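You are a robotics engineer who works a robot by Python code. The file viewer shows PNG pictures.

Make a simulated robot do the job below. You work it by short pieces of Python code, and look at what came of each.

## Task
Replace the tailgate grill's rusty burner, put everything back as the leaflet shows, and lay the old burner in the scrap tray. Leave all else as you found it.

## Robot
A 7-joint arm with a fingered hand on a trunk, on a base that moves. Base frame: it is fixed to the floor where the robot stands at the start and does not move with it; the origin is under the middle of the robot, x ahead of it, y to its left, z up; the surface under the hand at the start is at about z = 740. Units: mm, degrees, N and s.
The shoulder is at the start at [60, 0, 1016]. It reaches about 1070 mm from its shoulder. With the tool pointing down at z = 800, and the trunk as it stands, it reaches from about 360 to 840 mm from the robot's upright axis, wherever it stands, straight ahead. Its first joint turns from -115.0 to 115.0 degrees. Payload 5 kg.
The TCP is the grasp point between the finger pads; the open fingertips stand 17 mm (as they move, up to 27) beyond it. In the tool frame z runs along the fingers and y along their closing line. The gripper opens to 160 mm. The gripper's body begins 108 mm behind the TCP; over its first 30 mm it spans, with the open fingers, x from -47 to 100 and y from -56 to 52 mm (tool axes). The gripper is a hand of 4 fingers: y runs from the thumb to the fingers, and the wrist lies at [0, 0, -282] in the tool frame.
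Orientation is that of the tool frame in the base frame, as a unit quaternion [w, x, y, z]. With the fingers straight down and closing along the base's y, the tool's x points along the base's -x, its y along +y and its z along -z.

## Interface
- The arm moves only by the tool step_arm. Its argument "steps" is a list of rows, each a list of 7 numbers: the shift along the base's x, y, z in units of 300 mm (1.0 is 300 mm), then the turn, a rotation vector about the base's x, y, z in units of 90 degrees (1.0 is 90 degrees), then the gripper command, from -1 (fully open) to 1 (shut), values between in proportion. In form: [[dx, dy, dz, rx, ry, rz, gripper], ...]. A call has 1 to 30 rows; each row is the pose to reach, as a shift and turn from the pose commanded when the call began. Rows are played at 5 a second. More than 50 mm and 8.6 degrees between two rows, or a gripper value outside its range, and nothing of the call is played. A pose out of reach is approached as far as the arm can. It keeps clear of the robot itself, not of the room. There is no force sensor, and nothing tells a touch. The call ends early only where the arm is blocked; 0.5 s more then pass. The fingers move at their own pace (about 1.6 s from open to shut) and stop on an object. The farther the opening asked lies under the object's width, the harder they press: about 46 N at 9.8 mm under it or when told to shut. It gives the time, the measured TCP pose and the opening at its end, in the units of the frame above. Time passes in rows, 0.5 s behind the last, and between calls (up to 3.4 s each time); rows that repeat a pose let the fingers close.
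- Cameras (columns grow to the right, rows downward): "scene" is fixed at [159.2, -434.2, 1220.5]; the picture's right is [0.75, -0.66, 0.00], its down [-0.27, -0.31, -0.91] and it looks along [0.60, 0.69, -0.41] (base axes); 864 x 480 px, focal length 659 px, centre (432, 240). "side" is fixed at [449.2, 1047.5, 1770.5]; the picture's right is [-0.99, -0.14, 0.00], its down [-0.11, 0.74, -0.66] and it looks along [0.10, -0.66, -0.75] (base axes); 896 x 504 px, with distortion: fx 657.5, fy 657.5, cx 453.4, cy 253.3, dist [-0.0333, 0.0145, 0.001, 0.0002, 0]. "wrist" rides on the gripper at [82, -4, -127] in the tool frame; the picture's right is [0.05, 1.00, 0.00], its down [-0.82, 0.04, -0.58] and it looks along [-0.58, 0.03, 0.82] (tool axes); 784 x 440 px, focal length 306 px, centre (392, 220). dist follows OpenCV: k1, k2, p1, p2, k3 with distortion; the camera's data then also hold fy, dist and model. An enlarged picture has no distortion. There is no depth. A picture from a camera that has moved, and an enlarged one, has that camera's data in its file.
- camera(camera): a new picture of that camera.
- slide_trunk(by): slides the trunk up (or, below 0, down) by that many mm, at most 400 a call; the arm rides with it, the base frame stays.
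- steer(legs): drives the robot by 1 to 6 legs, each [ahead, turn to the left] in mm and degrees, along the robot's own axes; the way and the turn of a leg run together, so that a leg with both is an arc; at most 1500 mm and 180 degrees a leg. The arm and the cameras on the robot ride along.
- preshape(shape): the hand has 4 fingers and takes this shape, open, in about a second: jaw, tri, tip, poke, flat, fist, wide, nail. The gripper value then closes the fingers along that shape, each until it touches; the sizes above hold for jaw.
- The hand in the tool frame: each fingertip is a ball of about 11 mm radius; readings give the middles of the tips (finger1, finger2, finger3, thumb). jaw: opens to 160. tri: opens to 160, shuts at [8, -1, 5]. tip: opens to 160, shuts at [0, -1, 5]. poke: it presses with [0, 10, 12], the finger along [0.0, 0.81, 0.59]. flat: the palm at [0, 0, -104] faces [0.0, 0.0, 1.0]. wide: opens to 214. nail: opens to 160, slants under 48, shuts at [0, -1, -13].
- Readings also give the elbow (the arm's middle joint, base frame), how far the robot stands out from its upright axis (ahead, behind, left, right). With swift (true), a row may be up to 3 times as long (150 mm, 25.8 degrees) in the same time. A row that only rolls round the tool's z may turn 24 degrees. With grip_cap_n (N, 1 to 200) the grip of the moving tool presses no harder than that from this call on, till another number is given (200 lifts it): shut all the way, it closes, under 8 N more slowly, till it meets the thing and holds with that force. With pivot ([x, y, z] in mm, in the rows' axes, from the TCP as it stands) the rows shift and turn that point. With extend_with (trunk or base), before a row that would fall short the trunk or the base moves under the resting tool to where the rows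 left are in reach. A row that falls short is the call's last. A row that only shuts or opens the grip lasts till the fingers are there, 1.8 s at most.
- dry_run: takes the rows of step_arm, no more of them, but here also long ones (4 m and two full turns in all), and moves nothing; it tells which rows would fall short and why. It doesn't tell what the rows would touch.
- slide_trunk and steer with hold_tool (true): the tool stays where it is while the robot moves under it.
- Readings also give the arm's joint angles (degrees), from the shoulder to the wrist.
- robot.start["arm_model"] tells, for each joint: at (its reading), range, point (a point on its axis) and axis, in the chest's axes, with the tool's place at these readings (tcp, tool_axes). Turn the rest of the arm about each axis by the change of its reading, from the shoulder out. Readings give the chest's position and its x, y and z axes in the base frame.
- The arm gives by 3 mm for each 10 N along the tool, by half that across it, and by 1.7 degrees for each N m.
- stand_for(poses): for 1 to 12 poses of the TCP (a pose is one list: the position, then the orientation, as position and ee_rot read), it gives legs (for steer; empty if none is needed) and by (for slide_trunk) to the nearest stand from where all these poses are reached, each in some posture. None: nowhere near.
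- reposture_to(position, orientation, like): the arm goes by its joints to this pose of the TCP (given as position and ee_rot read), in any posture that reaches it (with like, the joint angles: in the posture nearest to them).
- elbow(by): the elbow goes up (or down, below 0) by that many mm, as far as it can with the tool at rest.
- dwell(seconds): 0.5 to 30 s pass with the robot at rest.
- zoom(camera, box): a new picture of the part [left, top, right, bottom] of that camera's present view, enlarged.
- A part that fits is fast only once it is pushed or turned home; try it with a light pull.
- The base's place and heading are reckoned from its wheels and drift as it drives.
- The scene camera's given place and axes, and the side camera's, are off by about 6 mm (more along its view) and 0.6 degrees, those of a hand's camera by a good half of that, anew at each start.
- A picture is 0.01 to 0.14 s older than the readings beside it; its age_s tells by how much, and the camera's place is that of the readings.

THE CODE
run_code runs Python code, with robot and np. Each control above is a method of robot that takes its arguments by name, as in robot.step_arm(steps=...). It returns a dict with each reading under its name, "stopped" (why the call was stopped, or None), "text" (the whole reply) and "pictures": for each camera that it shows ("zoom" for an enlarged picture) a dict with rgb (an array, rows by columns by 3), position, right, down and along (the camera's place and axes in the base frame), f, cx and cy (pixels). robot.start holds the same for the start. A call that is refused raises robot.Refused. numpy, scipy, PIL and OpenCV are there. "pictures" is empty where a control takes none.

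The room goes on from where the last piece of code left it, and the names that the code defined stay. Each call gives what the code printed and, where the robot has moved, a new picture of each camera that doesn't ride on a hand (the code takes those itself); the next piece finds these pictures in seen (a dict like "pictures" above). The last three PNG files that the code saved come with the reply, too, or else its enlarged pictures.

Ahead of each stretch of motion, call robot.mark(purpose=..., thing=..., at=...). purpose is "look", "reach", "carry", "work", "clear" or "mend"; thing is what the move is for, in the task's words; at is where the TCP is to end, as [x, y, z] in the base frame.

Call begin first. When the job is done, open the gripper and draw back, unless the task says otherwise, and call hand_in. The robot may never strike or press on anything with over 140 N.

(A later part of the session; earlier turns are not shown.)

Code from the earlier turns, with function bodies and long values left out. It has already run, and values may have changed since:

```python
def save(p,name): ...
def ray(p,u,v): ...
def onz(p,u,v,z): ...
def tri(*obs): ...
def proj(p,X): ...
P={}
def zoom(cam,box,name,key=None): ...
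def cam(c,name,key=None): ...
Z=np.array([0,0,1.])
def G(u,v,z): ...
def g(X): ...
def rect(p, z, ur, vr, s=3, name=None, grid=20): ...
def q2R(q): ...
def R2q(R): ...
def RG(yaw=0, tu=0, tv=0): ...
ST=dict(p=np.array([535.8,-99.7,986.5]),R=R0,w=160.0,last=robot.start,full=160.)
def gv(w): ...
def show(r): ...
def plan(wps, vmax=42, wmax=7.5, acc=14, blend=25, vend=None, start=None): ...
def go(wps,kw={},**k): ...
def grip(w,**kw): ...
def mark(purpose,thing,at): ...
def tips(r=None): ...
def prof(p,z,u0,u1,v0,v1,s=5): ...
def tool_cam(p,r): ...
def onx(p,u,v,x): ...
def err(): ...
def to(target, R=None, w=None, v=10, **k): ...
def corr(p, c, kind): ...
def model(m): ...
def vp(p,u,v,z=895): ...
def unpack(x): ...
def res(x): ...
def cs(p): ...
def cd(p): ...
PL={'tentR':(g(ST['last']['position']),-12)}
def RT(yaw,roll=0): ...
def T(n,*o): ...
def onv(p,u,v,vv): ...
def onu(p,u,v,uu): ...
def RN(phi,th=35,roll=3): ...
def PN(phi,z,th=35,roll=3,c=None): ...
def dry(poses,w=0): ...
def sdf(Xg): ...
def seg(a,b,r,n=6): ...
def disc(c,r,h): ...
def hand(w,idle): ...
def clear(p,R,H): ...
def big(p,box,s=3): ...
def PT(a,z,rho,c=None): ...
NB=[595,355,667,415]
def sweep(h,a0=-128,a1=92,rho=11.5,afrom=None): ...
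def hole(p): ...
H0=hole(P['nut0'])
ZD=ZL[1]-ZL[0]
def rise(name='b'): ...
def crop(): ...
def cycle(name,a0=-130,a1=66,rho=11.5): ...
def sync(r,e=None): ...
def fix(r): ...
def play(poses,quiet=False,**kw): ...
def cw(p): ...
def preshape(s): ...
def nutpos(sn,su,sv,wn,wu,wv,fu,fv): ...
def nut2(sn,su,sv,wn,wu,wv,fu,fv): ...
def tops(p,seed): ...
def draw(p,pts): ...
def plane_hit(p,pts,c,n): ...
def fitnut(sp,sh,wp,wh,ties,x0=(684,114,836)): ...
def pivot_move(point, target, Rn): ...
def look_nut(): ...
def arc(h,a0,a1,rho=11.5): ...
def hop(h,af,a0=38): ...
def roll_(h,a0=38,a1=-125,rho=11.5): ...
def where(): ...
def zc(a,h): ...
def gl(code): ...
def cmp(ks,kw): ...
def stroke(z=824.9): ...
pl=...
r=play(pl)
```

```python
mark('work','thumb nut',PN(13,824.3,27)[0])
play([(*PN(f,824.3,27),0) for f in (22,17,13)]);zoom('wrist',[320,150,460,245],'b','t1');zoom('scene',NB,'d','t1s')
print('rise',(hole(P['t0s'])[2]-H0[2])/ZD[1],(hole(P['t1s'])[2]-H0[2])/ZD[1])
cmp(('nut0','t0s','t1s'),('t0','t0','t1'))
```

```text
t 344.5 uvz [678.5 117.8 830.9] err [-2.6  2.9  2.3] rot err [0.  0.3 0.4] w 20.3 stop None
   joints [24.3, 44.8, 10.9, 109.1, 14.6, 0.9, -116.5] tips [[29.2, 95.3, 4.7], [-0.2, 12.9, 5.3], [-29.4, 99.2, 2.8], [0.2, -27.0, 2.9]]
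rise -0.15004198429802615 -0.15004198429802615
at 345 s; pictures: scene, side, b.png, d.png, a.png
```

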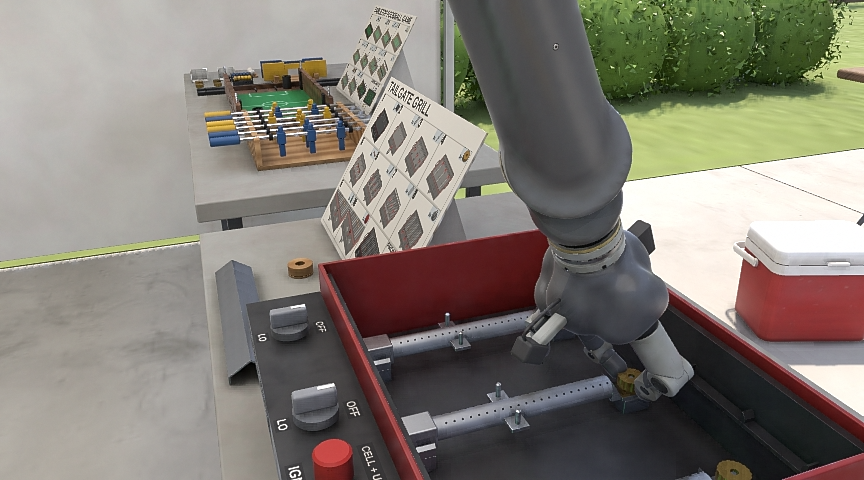

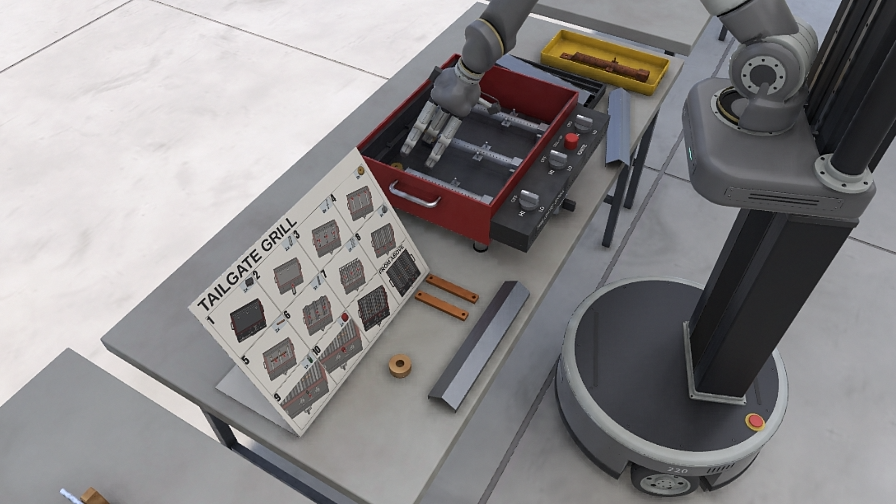

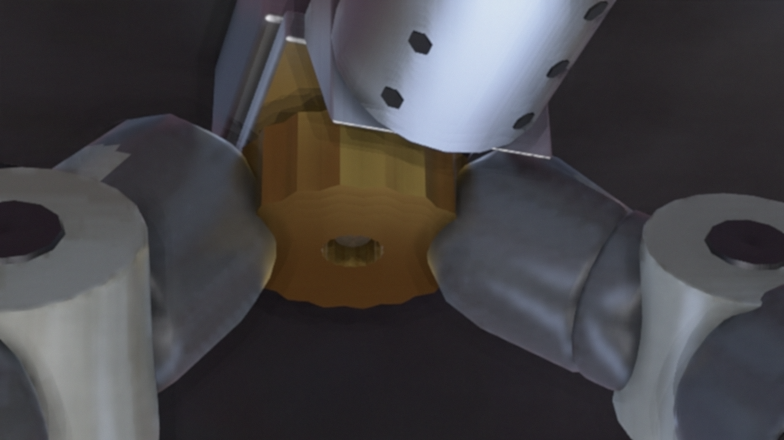

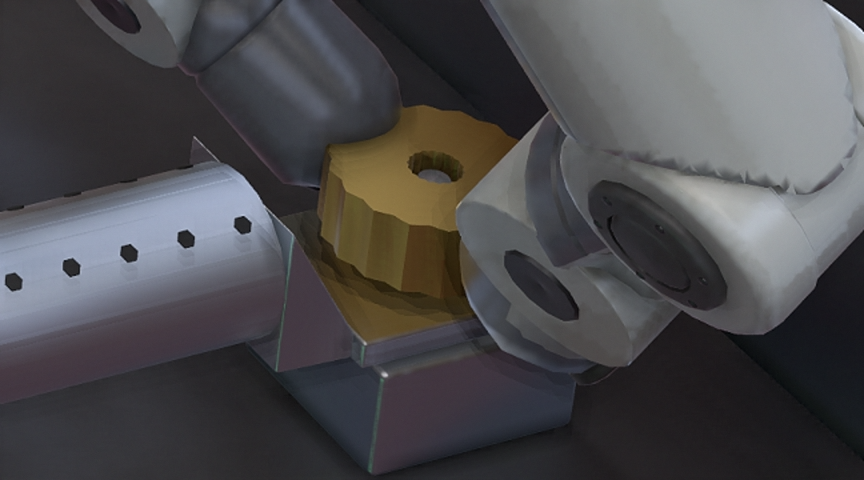

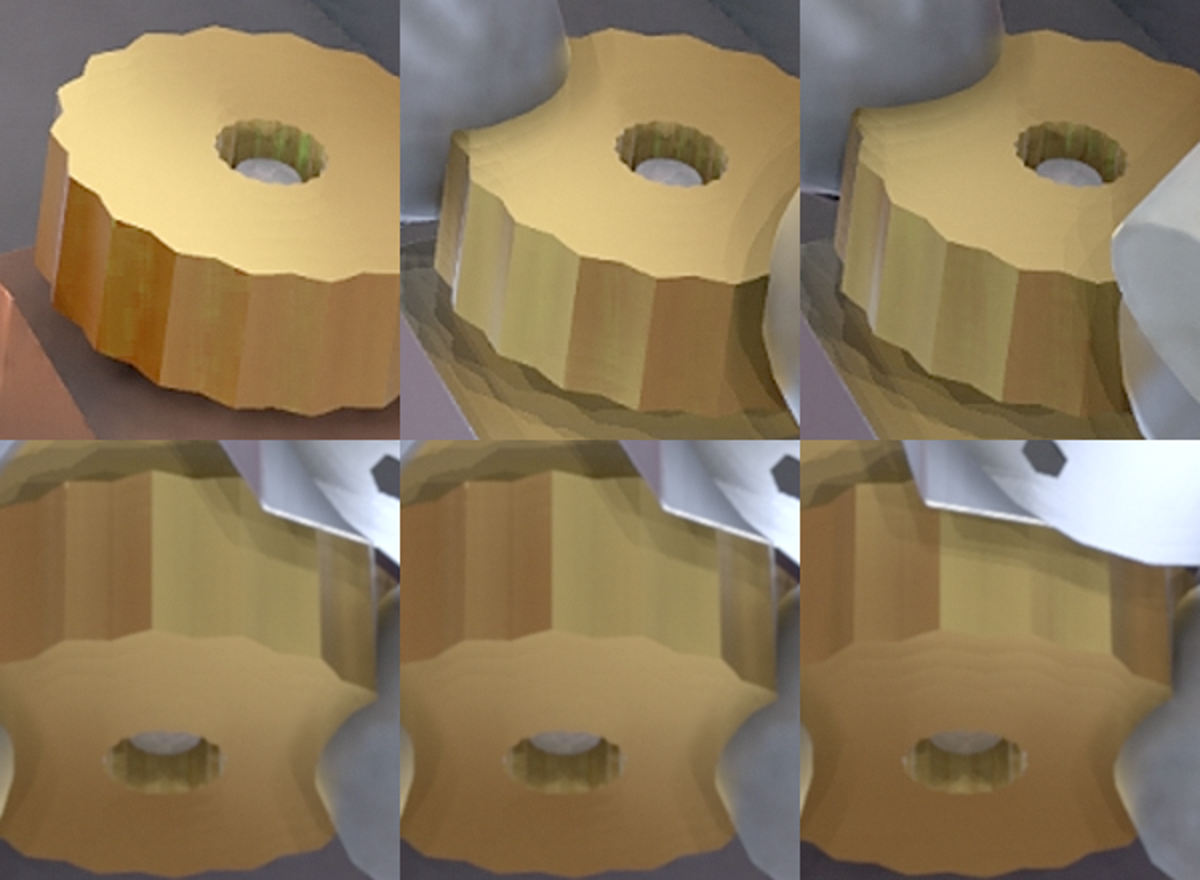

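```python
play([(*PN(f,824.3,27),0) for f in (9,5)]);zoom('wrist',[320,150,460,245],'b','t2');zoom('scene',NB,'d','t2s')
cmp(('t0s','t1s','t2s'),('t0','t1','t2'))
```

```text
t 345.3 uvz [679.2 117.3 831.2] err [-2.1  2.   2.6] rot err [0.1 0.2 0.7] w 20.3 stop None
   joints [16.9, 44.1, 4.2, 109.5, 20.2, -0.5, -110.1] tips [[29.2, 95.3, 4.7], [-0.2, 12.9, 5.3], [-29.4, 99.2, 2.8], [0.3, -25.9, 2.2]]
at 345 s; pictures: scene, side, b.png, d.png, a.png
```

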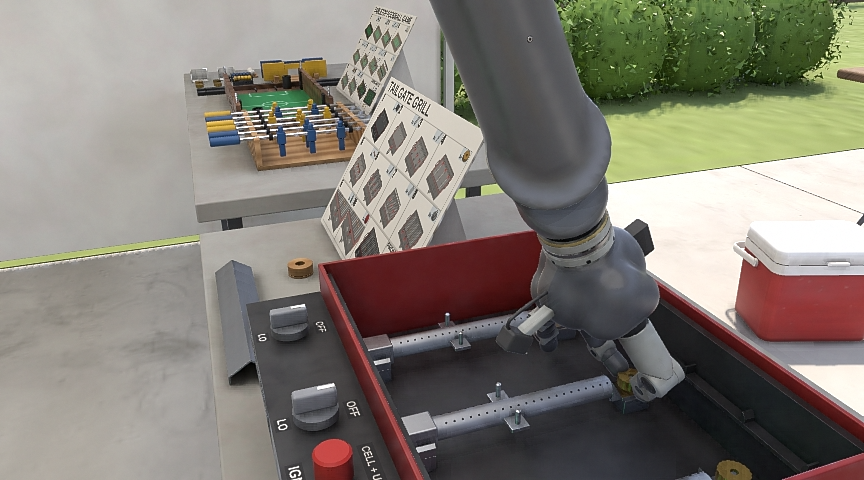

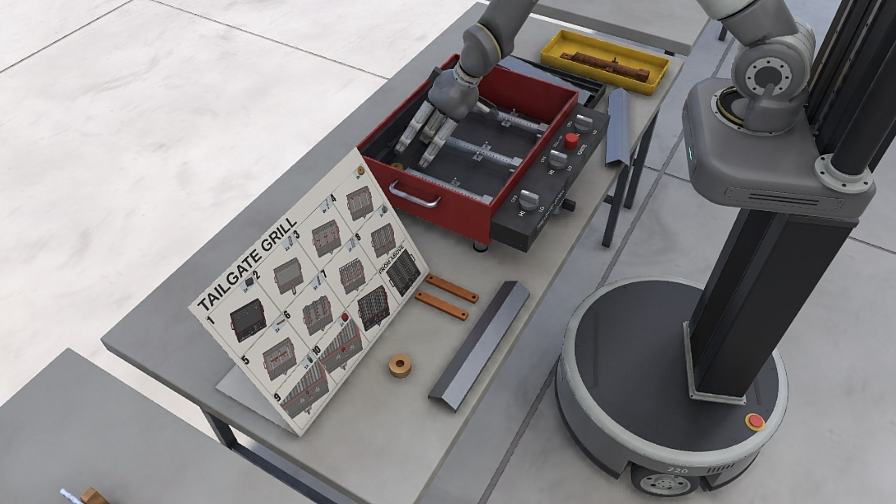

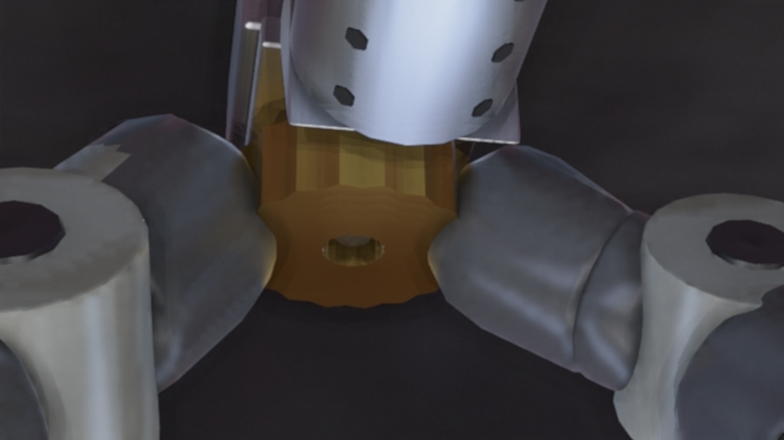

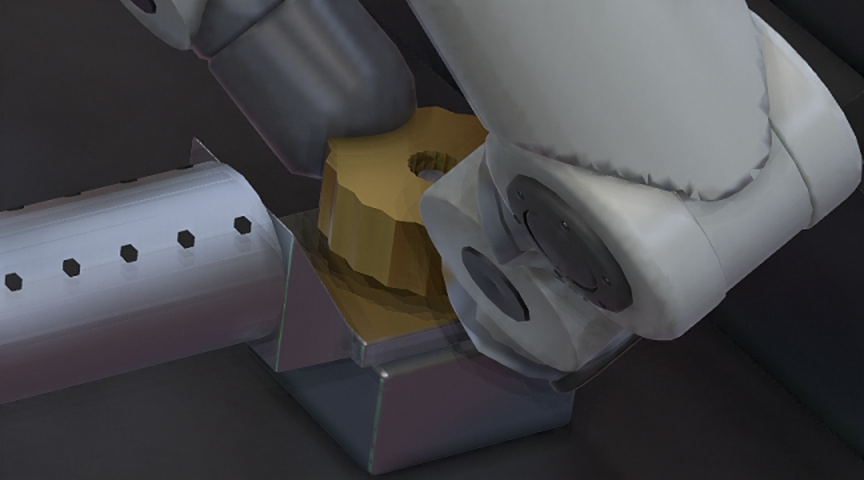

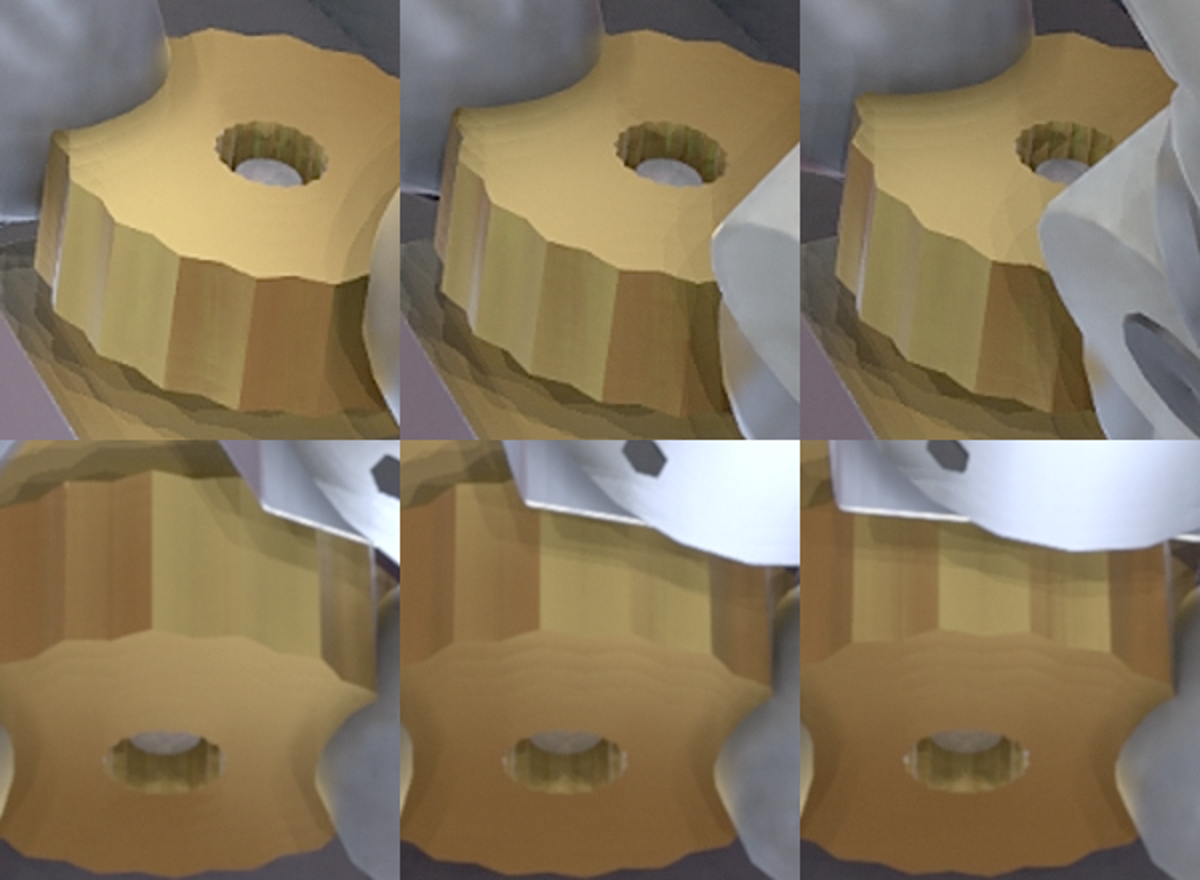

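```python
for k_,v_ in PL.items():
    try: print(k_,g(v_[0]).round(1),(v_[1]*RG(0).inv()).as_euler('zyx',degrees=True).round(1))
    except Exception as e: print(k_,v_)
zoom('side',[400,260,500,330],'a','d11');rect(cd(P['d11']),747.5,(370,520),(400,510),6,'b',10)
```

```text
tentR (array([ 579.8, -284.2,  789.4]), -12)
tentM_from [578.3 112.3 855.6]
tentM (array([ 334.9, -225.2,  759.1]), -71)
tentL_from [579.8 252.9 856.2]
tentL (array([333.2, 509. , 758.7]), -90)
stripL (array([440.4, 470.4, 748.2]), 0)
stripR (array([439.5, 429.9, 747.6]), 0)
nut [441.2 475.7 760.8]
old_from [602.6 113.8 824.7]
new_from [772.  535.6 758.5]
at 345 s; pictures: a.png, b.png
```

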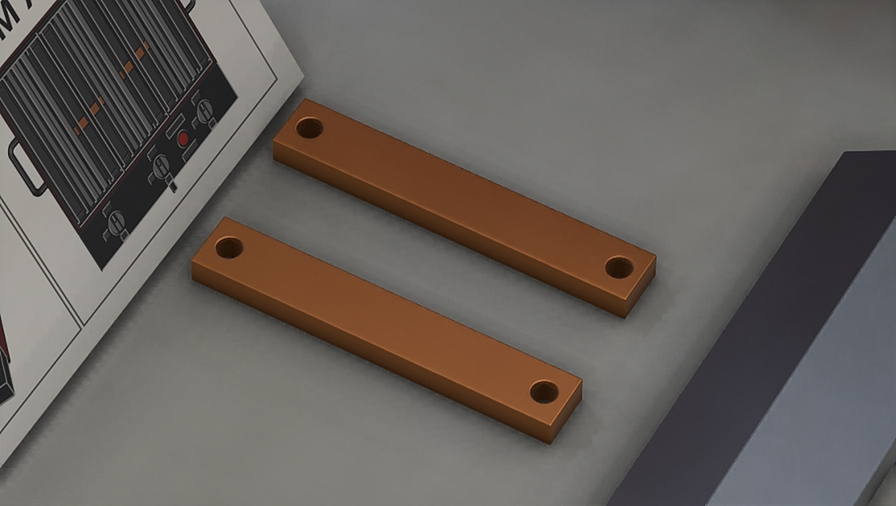

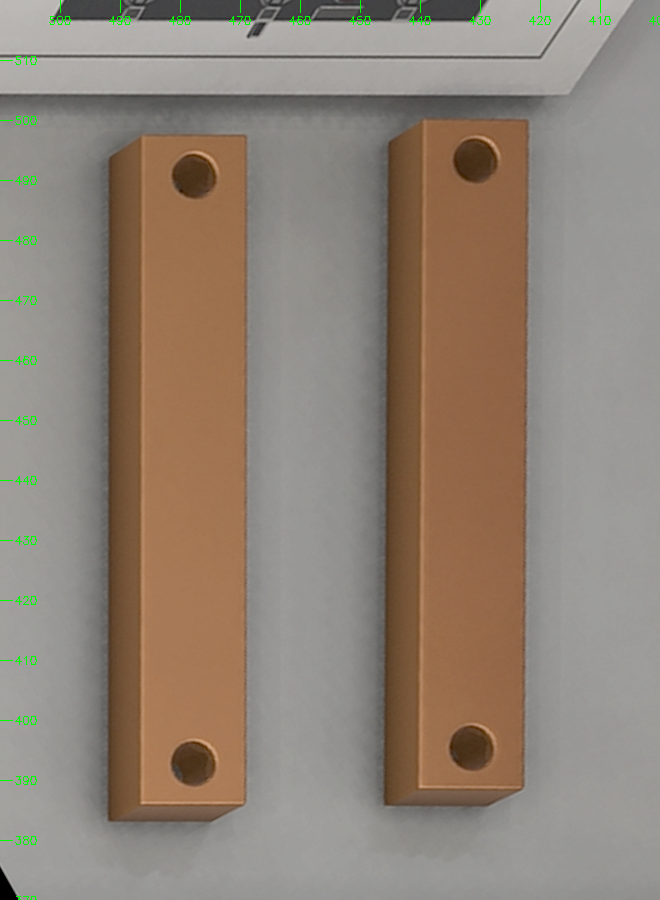

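```python
mark('clear','thumb nut',G(660,125,900))
p=ST['p'].copy()
pl=[(p+G(-0.5,0.5,1),ST['R'],32)]
pl+=plan([(p+G(-8,2,30),RN(12,22),32,16),(G(640,150,935),RT(0,5.5),32,36)],start=pl[0],vend=30)
play(pl[:-1],quiet=True) if False else None
pl=[(p+G(-0.5,0.5,1),ST['R'],32)]
pl+=plan([(p+G(-8,2,30),RN(12,22),32,16),(G(630,160,945),RN(5,5,5),32,38),(G(450,450,945),RT(0,5.5),32),(G(441.8,477,835),RT(0,5.5),32)],start=pl[0],blend=45)
for q in pl[:14]: print(g(q[0]).round(0),{k:v[0] for k,v in clear(q[0],q[1],hand(32,2)).items()})
print([g(q[0]).round(0).tolist() for q in pl[14:]])
```

```text
[681. 116. 830.] {'finger': 4.7, 'thumb': 4.0, 'idle1': 8.9, 'idle3': 6.0, 'cam': 44.4}
[679. 116. 837.] {'finger': 11.2, 'thumb': 9.9, 'idle1': 17.0, 'idle3': 12.6, 'cam': 55.1}
[676. 117. 847.] {'finger': 15.7, 'thumb': 18.2, 'idle1': 26.1, 'idle3': 21.8, 'cam': 68.3}
[673. 119. 857.] {'finger': 19.7, 'thumb': 22.3, 'idle1': 29.8, 'idle3': 31.8, 'cam': 82.6}
[667. 123. 870.] {'finger': 30.8, 'thumb': 27.1, 'idle1': 35.4, 'idle3': 39.4, 'cam': 102.0}
[655. 136. 896.] {'finger': 58.4, 'thumb': 42.9, 'idle1': 52.3, 'idle3': 51.7, 'cam': 138.1}
[639. 152. 924.] {'finger': 87.8, 'thumb': 71.7, 'idle1': 79.1, 'idle3': 73.2, 'cam': 176.9}
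[622. 175. 941.] {'finger': 103.1, 'thumb': 92.2, 'idle1': 98.4, 'idle3': 93.9, 'cam': 200.9}
[601. 208. 945.] {'finger': 98.2, 'thumb': 103.5, 'idle1': 110.9, 'idle3': 112.1, 'cam': 212.6}
[579. 242. 945.] {'finger': 99.4, 'thumb': 94.0, 'idle1': 127.0, 'idle3': 130.2, 'cam': 212.9}
[557. 277. 945.] {'finger': 109.1, 'thumb': 90.3, 'idle1': 140.1, 'idle3': 143.2, 'cam': 211.9}
[536. 312. 945.] {'finger': 125.6, 'thumb': 96.4, 'idle1': 140.5, 'idle3': 143.0, 'cam': 215.9}
[514. 347. 945.] {'finger': 134.2, 'thumb': 108.9, 'idle1': 140.9, 'idle3': 142.8, 'cam': 224.9}
[493. 381. 945.] {'finger': 134.3, 'thumb': 129.2, 'idle1': 141.3, 'idle3': 142.5, 'cam': 238.2}
[[471.0, 416.0, 945.0], [455.0, 444.0, 934.0], [447.0, 460.0, 904.0], [444.0, 469.0, 869.0], [443.0, 474.0, 845.0], [442.0, 477.0, 835.0]]
at 345 s; pictures: none, as the robot has not moved
```

```python
play(pl[:5],quiet=True) if False else None
mark('reach','carry-over strip',G(441.8,477.7,748))
play(pl);preshape('nail');print(ST['last']['fingertips'])
zoom('scene',[420,300,564,380],'a','s17');zoom('scene',[460,370,568,430],'b','s18');zoom('side',[455,105,555,190],'c','d12')
pw=cam('wrist','d','W23');rect(cw(pw),747.5,(370,520),(400,510),6,'e',10)
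```

```text
t 350.2 uvz [439.7 479.  836.9] err [-2.1  2.   1.9] rot err [-0.1  0.2  0.1] w 30.9 stop None
   joints [-34.9, 47.0, -10.7, 95.6, 9.4, 41.3, -68.2] tips [[30.3, 122.4, -11.5], [0.6, 25.9, 6.0], [-30.2, 125.1, -14.7], [-0.2, -29.4, 4.2]]
[[30.3, 122.4, -11.5], [-0.2, 88.9, 7.4], [-30.2, 125.1, -14.7], [-0.1, -88.1, 6.1]]
at 351 s; pictures: scene, side, c.png, d.png, e.png
```

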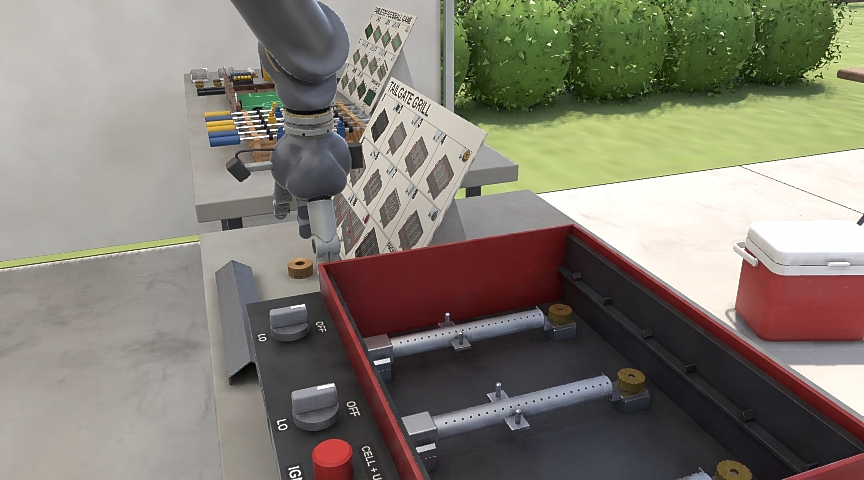

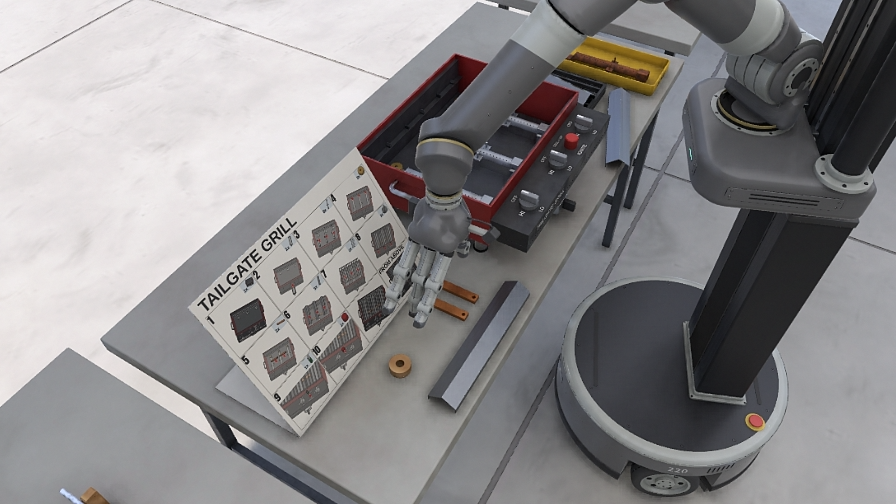

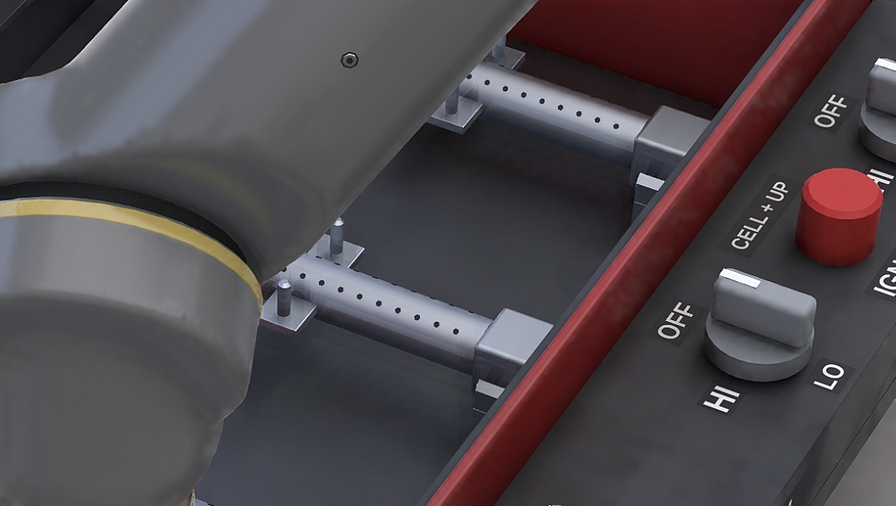

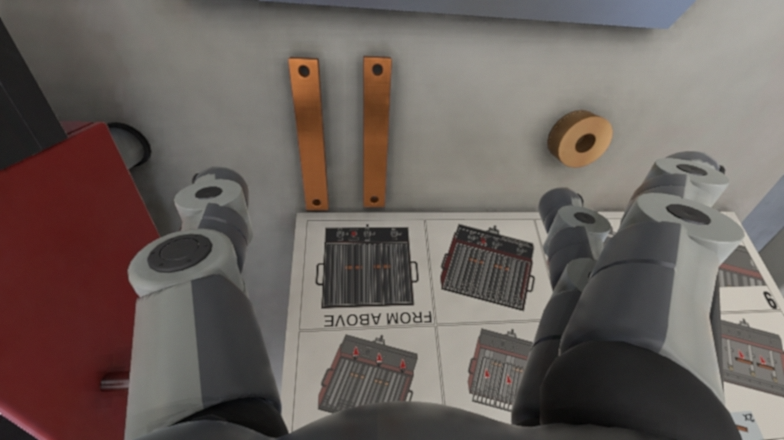

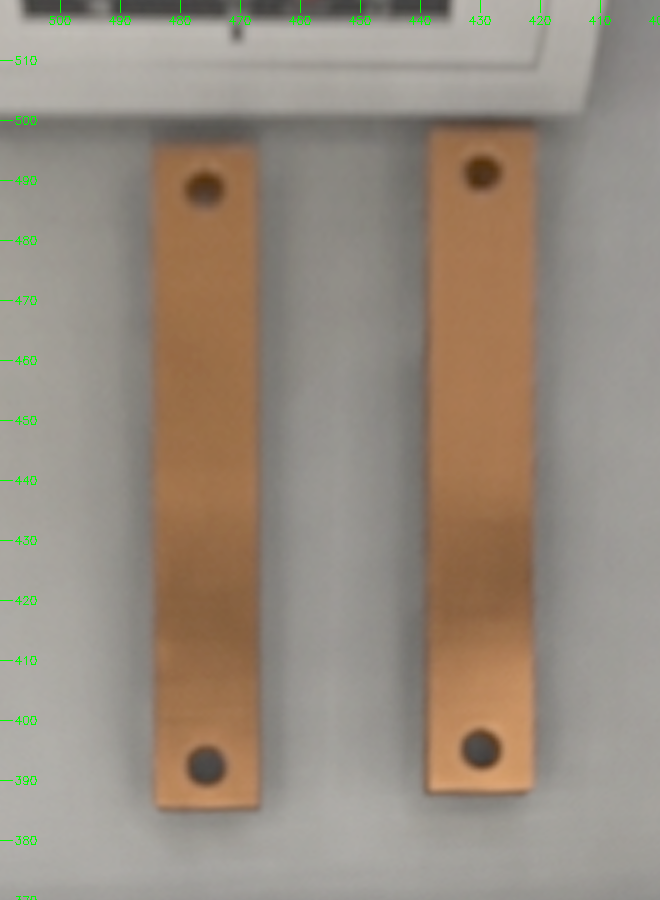

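```python
e=err();tg=G(440.8,476.2,747.6)
pl=plan([(tg+Z*22-e,RT(0,5.5),19,11),(tg-e,RT(0,5.5),19,8)],vmax=11)
pl=[(p,R,19) for p,R,w in pl];print(len(pl))
play(pl);print(tips())
zoom('wrist',[290,60,490,330],'d','W24')
save(P['s17'],'a.png');save(P['s18'],'b.png')
```

```text
10
t 353.6 uvz [439.9 475.5 746.6] err [-3.1  1.3  0.8] rot err [-0.2  0.2  0.2] w 34.5 stop None
   joints [-32.5, 56.9, -7.9, 93.1, 13.8, 32.7, -68.5] tips [[30.5, 120.7, -10.3], [0.0, 17.6, -12.8], [-29.9, 123.4, -14.3], [-0.6, -33.6, -11.8]]
[[409.1 594.7 768.2]
 [439.9 491.9 761. ]
 [469.5 597.2 772.2]
 [440.6 441.  755.2]]
at 354 s; pictures: scene, side, d.png, a.png, b.png
```

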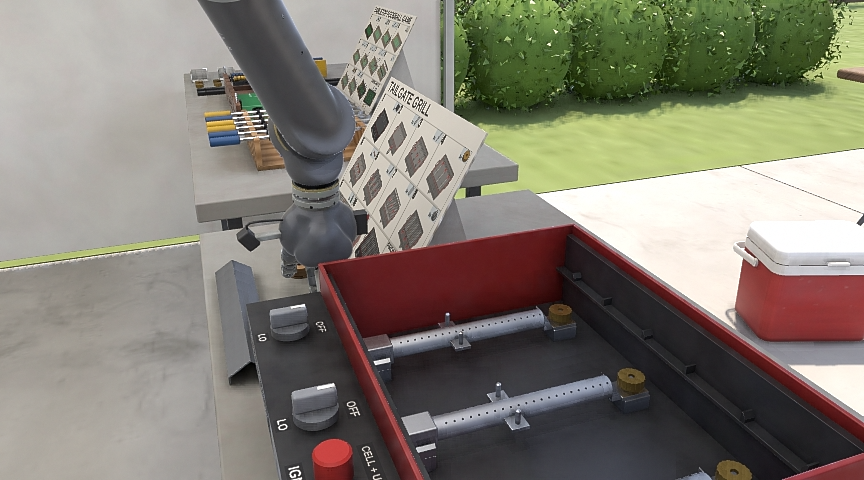

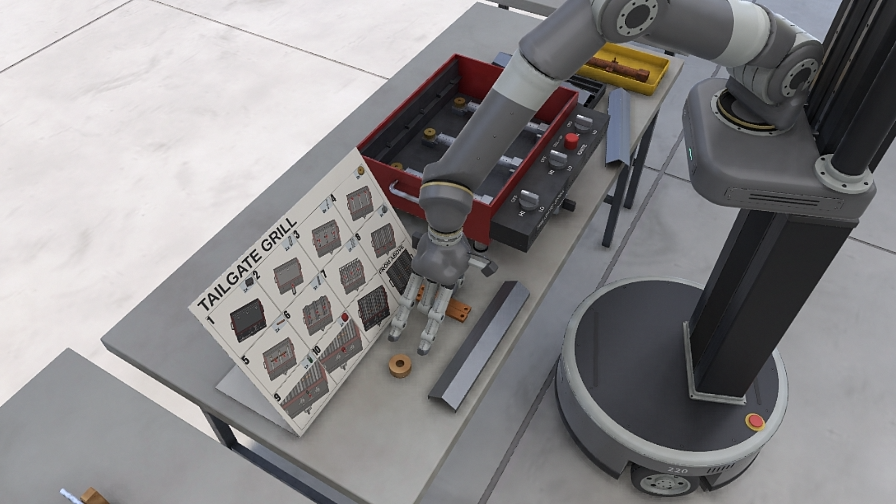

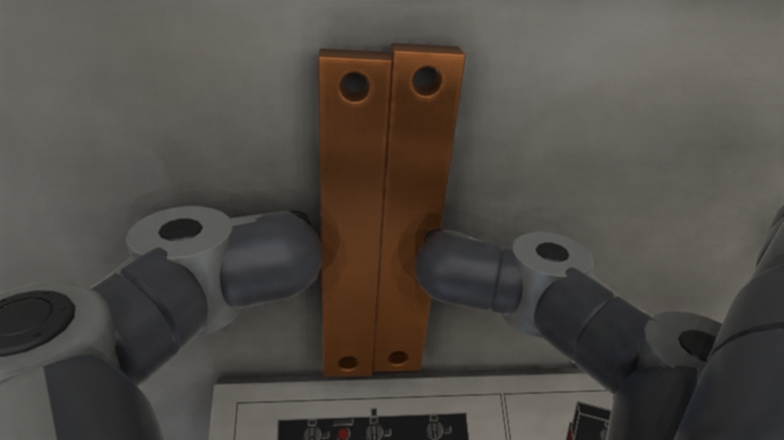

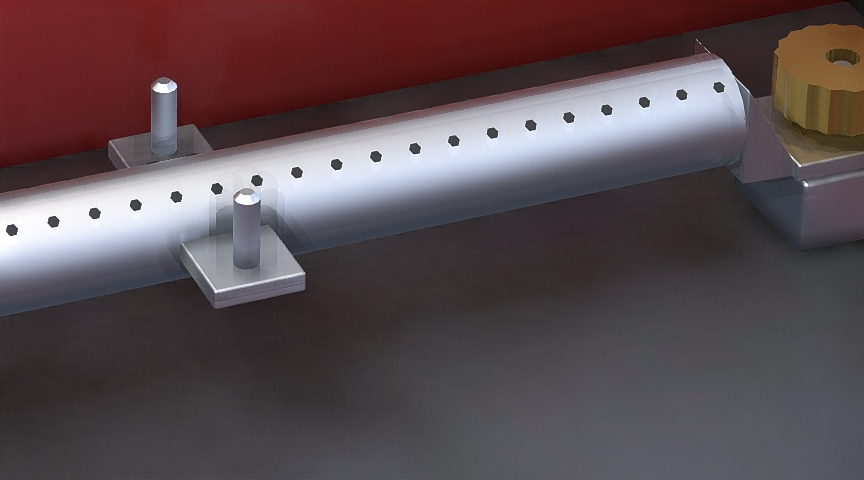

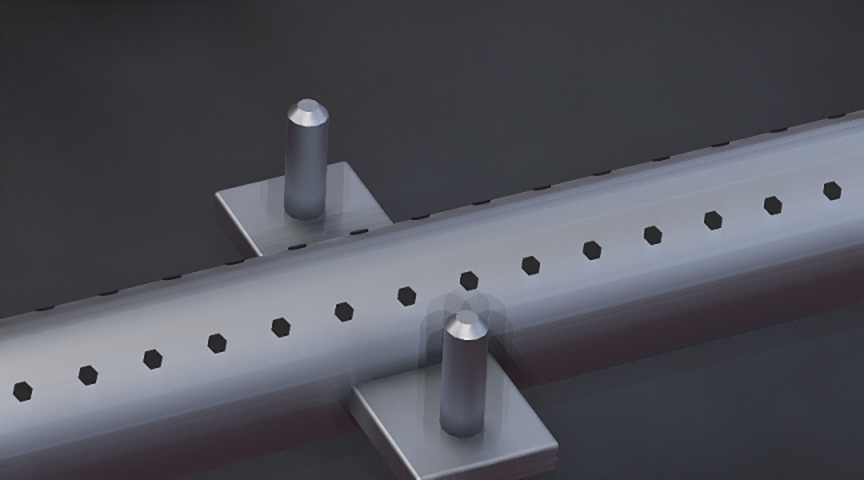

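```python
w_=cw(P['W24'])
for n_,q in (('R',((354,86),(347,362))),('L',((427,80),(398,357)))):
    X=np.array([g(onz(w_,*a,747.5)) for a in q]);print(n_,X.round(1),X.mean(0).round(1))
mark('mend','carry-over strip',G(443,456,760))
p=ST['p'].copy()
play([(p+G(0,-3,1),ST['R'],42),(p+G(0,-4,10),ST['R'],42)]+plan([(G(445,452,792),RT(0,0),42)],start=(p+G(0,-4,10),ST['R'],42),vmax=20,wmax=5))
r=preshape('poke');print(r['fingertips'],r['text'][:300]);print(tips())
pw=cam('wrist','d','W25');rect(cw(pw),747.5,(370,520),(400,510),6,'e',10)
```

```text
R [[394.3 463.7 747.5]
 [491.1 462.4 747.5]] [442.7 463.  747.5]
L [[392.2 481.7 747.5]
 [489.2 480.6 747.5]] [440.7 481.2 747.5]
t 355.3 uvz [442.  454.  793.9] err [-3.   2.   1.9] rot err [ 0.1  0.2 -0.3] w 41.3 stop None
   joints [-36.3, 52.1, -13.1, 94.2, 7.5, 41.6, -66.3] tips [[30.0, 124.0, -15.0], [-0.6, 32.8, -11.9], [-29.9, 122.4, -11.9], [0.4, -34.0, -14.0]]
[[29.9, 12.6, -35.4], [-0.3, 13.6, -36.3], [-29.8, 12.1, -37.5], [-0.8, 3.3, 5.1]] t: 356.9
position: [576.1, 258.0, 793.9]
ee_rot: [-0.002, 0.188, 0.982, 0.0]
gripper_width: 0.1
shape: poke
fingertips: [[29.9, 12.6, -35.4], [-0.3, 13.6, -36.3], [-29.8, 12.1, -37.5], [-0.8, 3.3, 5.1]]
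joint angles: [-36.4, 52.2, -13.1, 94.1, 7.5, 41.7, -66.3]
elbow: [326.6, 184.7, 1372.8]
trunk tr
[[412.2 466.9 829.4]
 [442.5 467.7 830.2]
 [471.9 466.1 831.3]
 [442.7 457.4 788.8]]
at 357 s; pictures: scene, side, d.png, e.png
```

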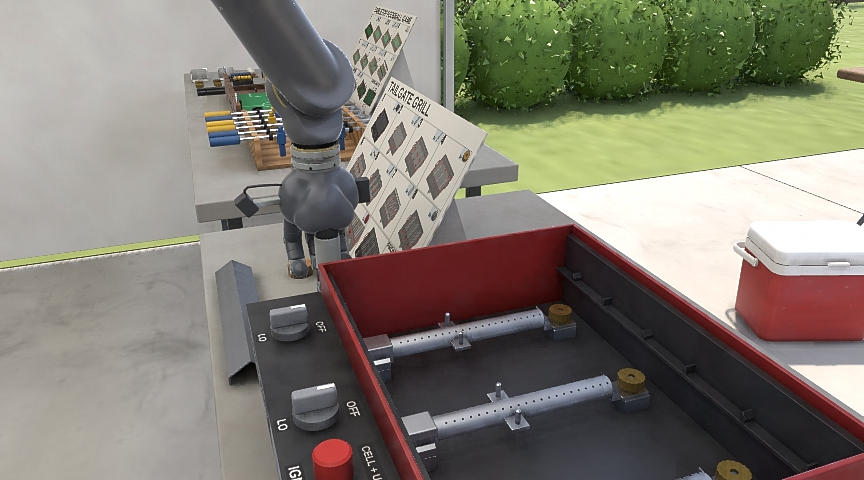

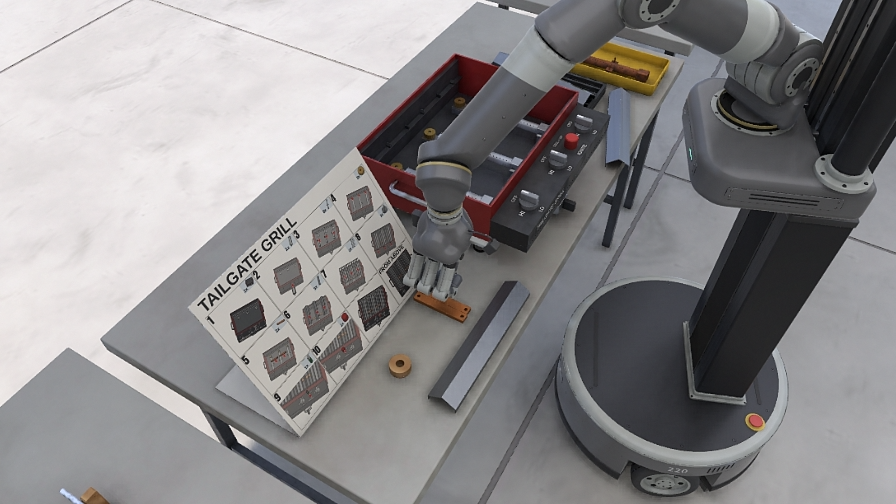

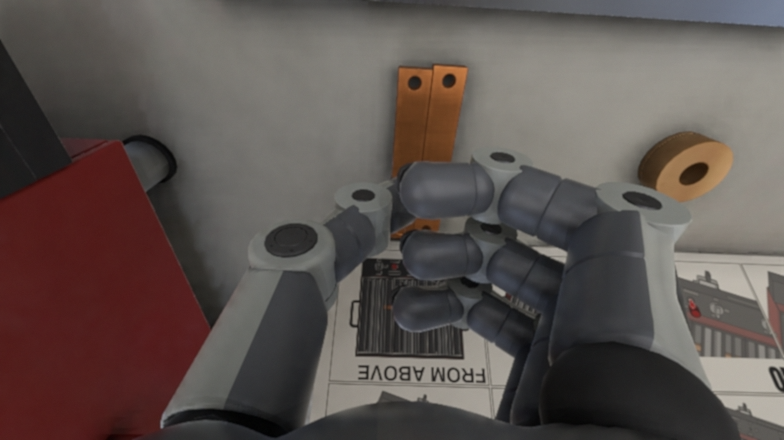

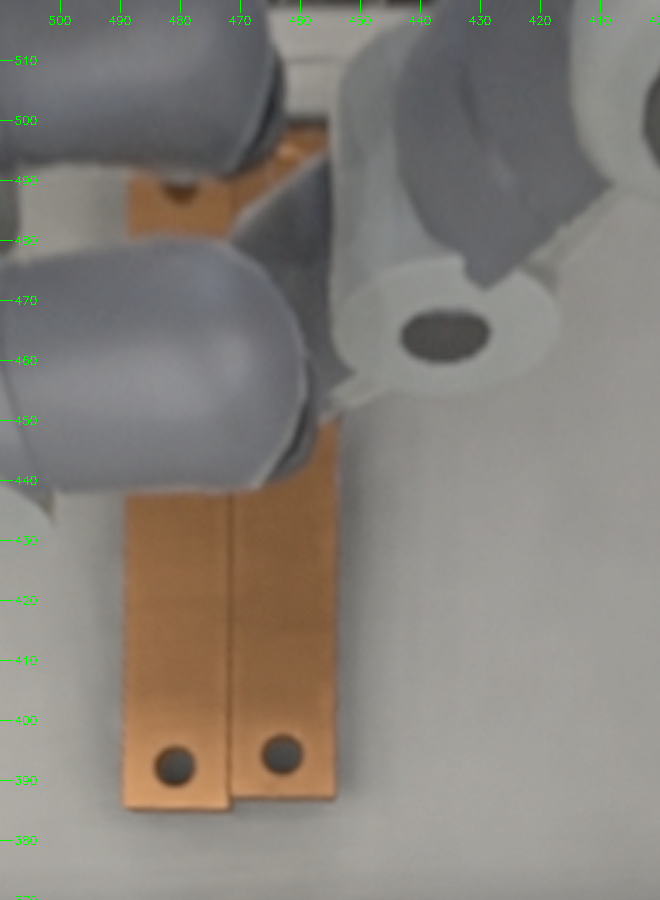

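```python
ST['w']=0
e=err();tg=G(442.7,457,762)-e
play(plan([(tg,RT(0,0),0)],vmax=12))
print(tips()[3])
play([(tg+G(0,-d,0),RT(0,0),0) for d in (5,13,22,30,34)])
pw=cam('wrist','d','W25');rect(cw(pw),747.5,(370,520),(400,510),6,'e',10)
```

```text
t 358.0 uvz [445.5 456.5 766.5] err [-0.2  1.6  6.4] rot err [ 0.1  0.2 -0.3] w 0.1 stop None
   joints [-36.4, 55.8, -13.2, 92.1, 9.7, 40.0, -66.8] tips [[29.9, 14.1, -38.9], [-0.3, 13.8, -38.7], [-31.0, 13.9, -40.1], [0.4, 2.5, 3.0]]
[445.1 459.  763.5]
t 359.5 uvz [445.  422.4 761.4] err [-0.7  1.5  1.3] rot err [ 0.1  0.2 -0.3] w 0.1 stop None
   joints [-33.6, 53.8, -12.0, 97.5, 10.5, 35.8, -68.6] tips [[29.9, 14.1, -38.9], [-0.3, 13.8, -38.7], [-31.0, 13.9, -40.1], [-0.5, 0.4, 4.3]]
at 359 s; pictures: scene, side, d.png, e.png
```

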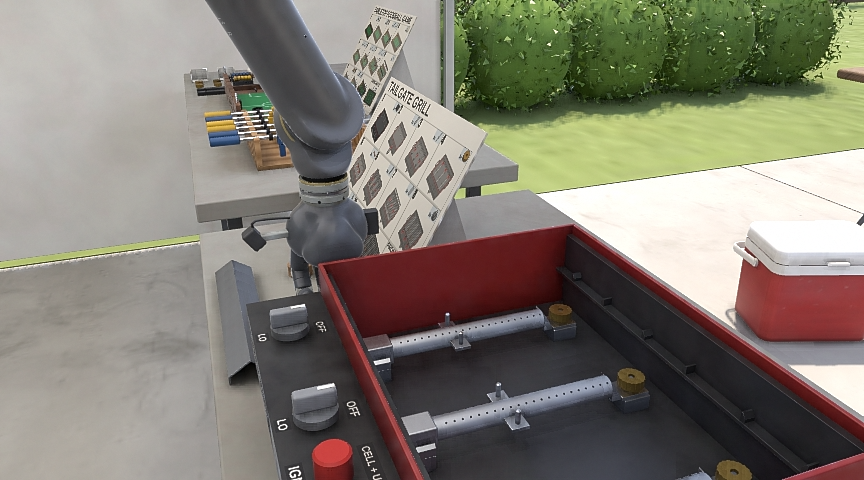

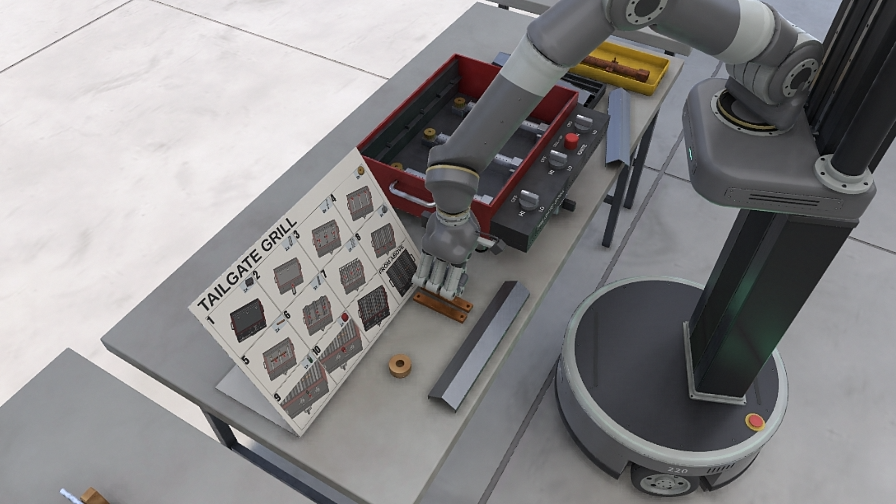

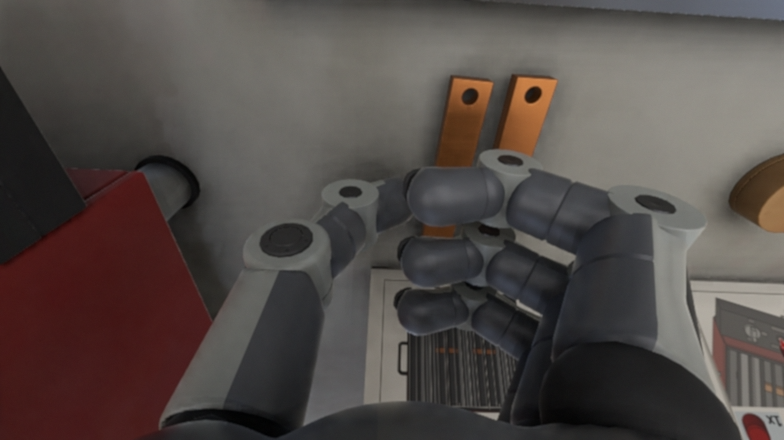

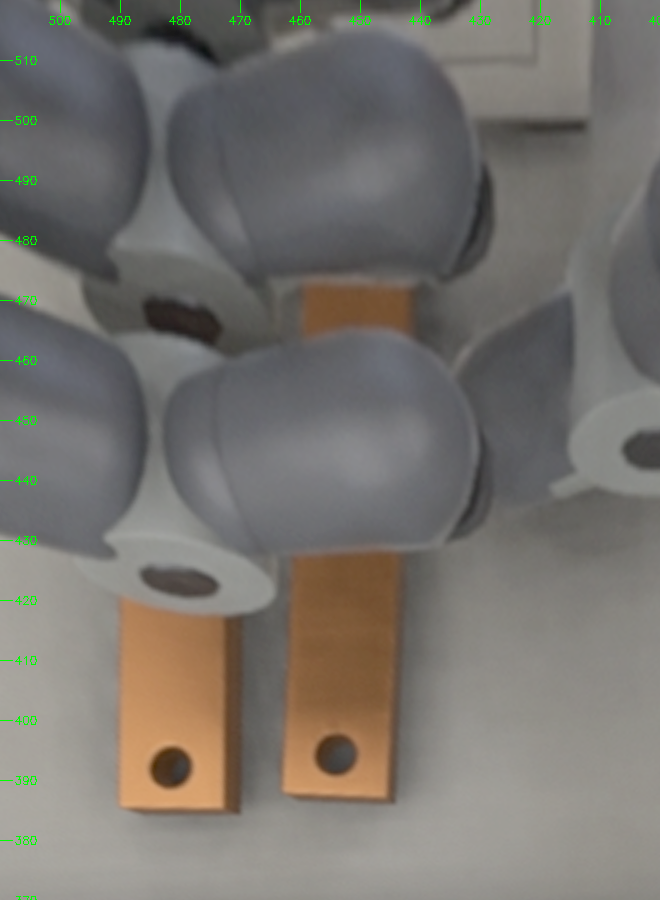

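```python
e=err();mark('mend','carry-over strip',G(442,481,762))
R=RT(0,0)
pl=[(G(*x)-e,R,0) for x in ((444,425,770),(443,440,774),(442,456,774),(441.5,463,769),(441,464,763),(441,467,762),(441,473,762),(441,479,762),(441,482,762))]
play(pl,quiet=True)
pw=cam('wrist','d','W25');rect(cw(pw),747.5,(370,520),(410,520),6,'e',10);print(tips()[3],g(err()))
```

```text
[438.5 481.4 758.3] [-3.7  0.5  1.9]
at 362 s; pictures: scene, side, d.png, e.png
```

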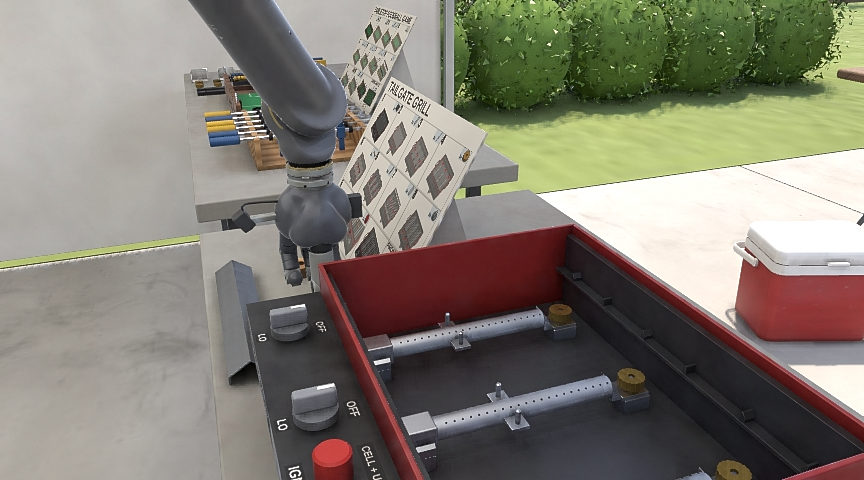

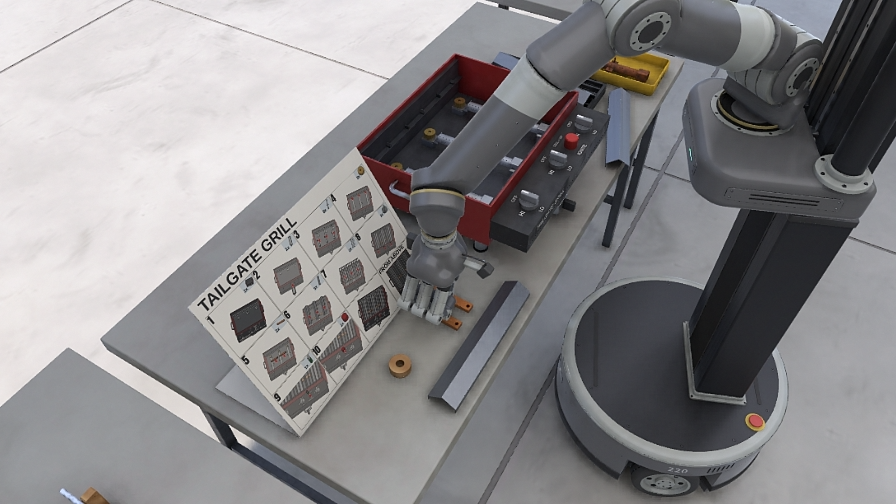

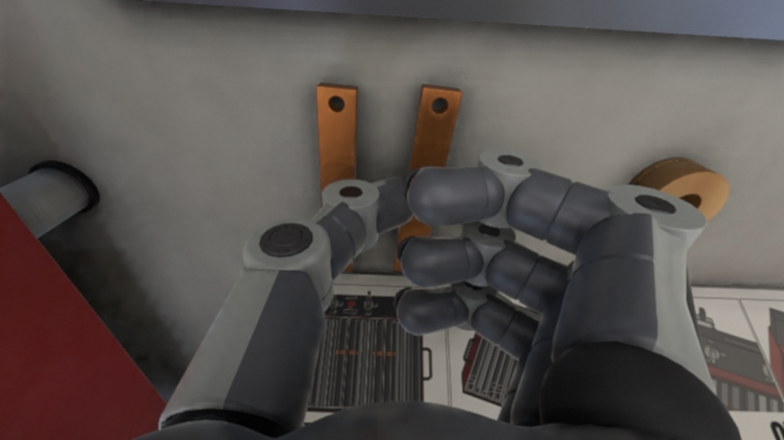

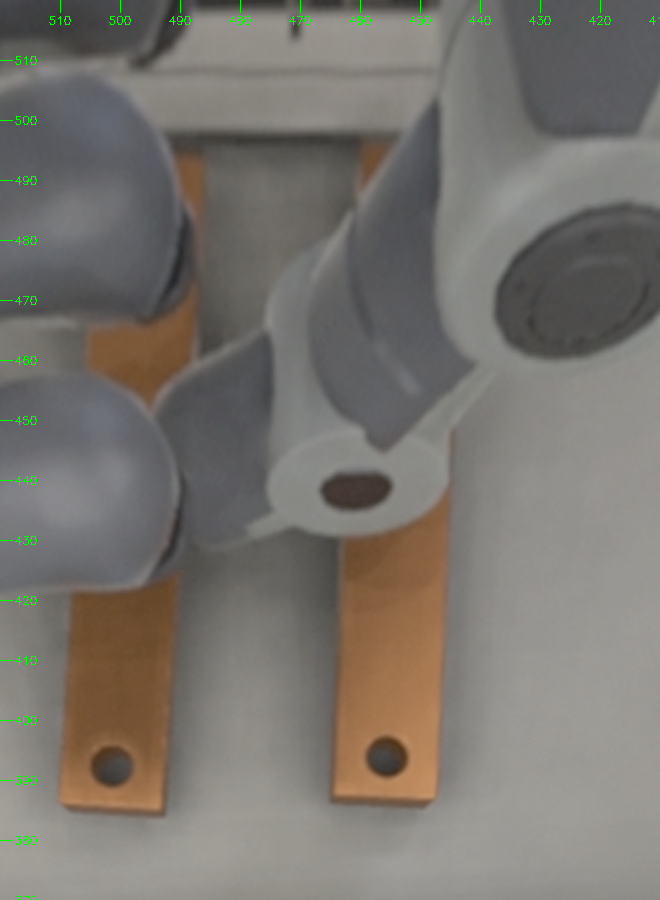

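```python
e=err();mark('reach','carry-over strip',G(440.5,498,747.6))
play([(ST['p']+G(0,-1,8),ST['R'],0)]+plan([(G(441,497,790)-e,RT(-3.4,5.5),0)],start=(ST['p']+G(0,-1,8),ST['R'],0),vmax=20,wmax=5),quiet=True)
preshape('nail');grip(19,grip_cap_n=200);print(tips())
pw=zoom('wrist',[270,30,510,300],'d','W25');rect(cw(pw),747.5,(370,520),(420,530),6,'e',10)
```

```text
t 367.1 uvz [442.1 499.3 790.8] err [-2.6  2.8  2.7] rot err [-0.3  0.3  0.1] w 17.7 stop None
   joints [-36.5, 53.8, -11.7, 90.8, 13.1, 39.5, -65.1] tips [[30.2, 122.5, -13.5], [0.6, 18.6, -12.8], [-29.3, 124.6, -14.9], [0.1, -21.6, -13.8]]
[[419.1 621.6 815.5]
 [442.6 516.6 805.2]
 [478.6 620.1 816.8]
 [440.7 476.6 802.6]]
at 367 s; pictures: scene, side, d.png, e.png
```

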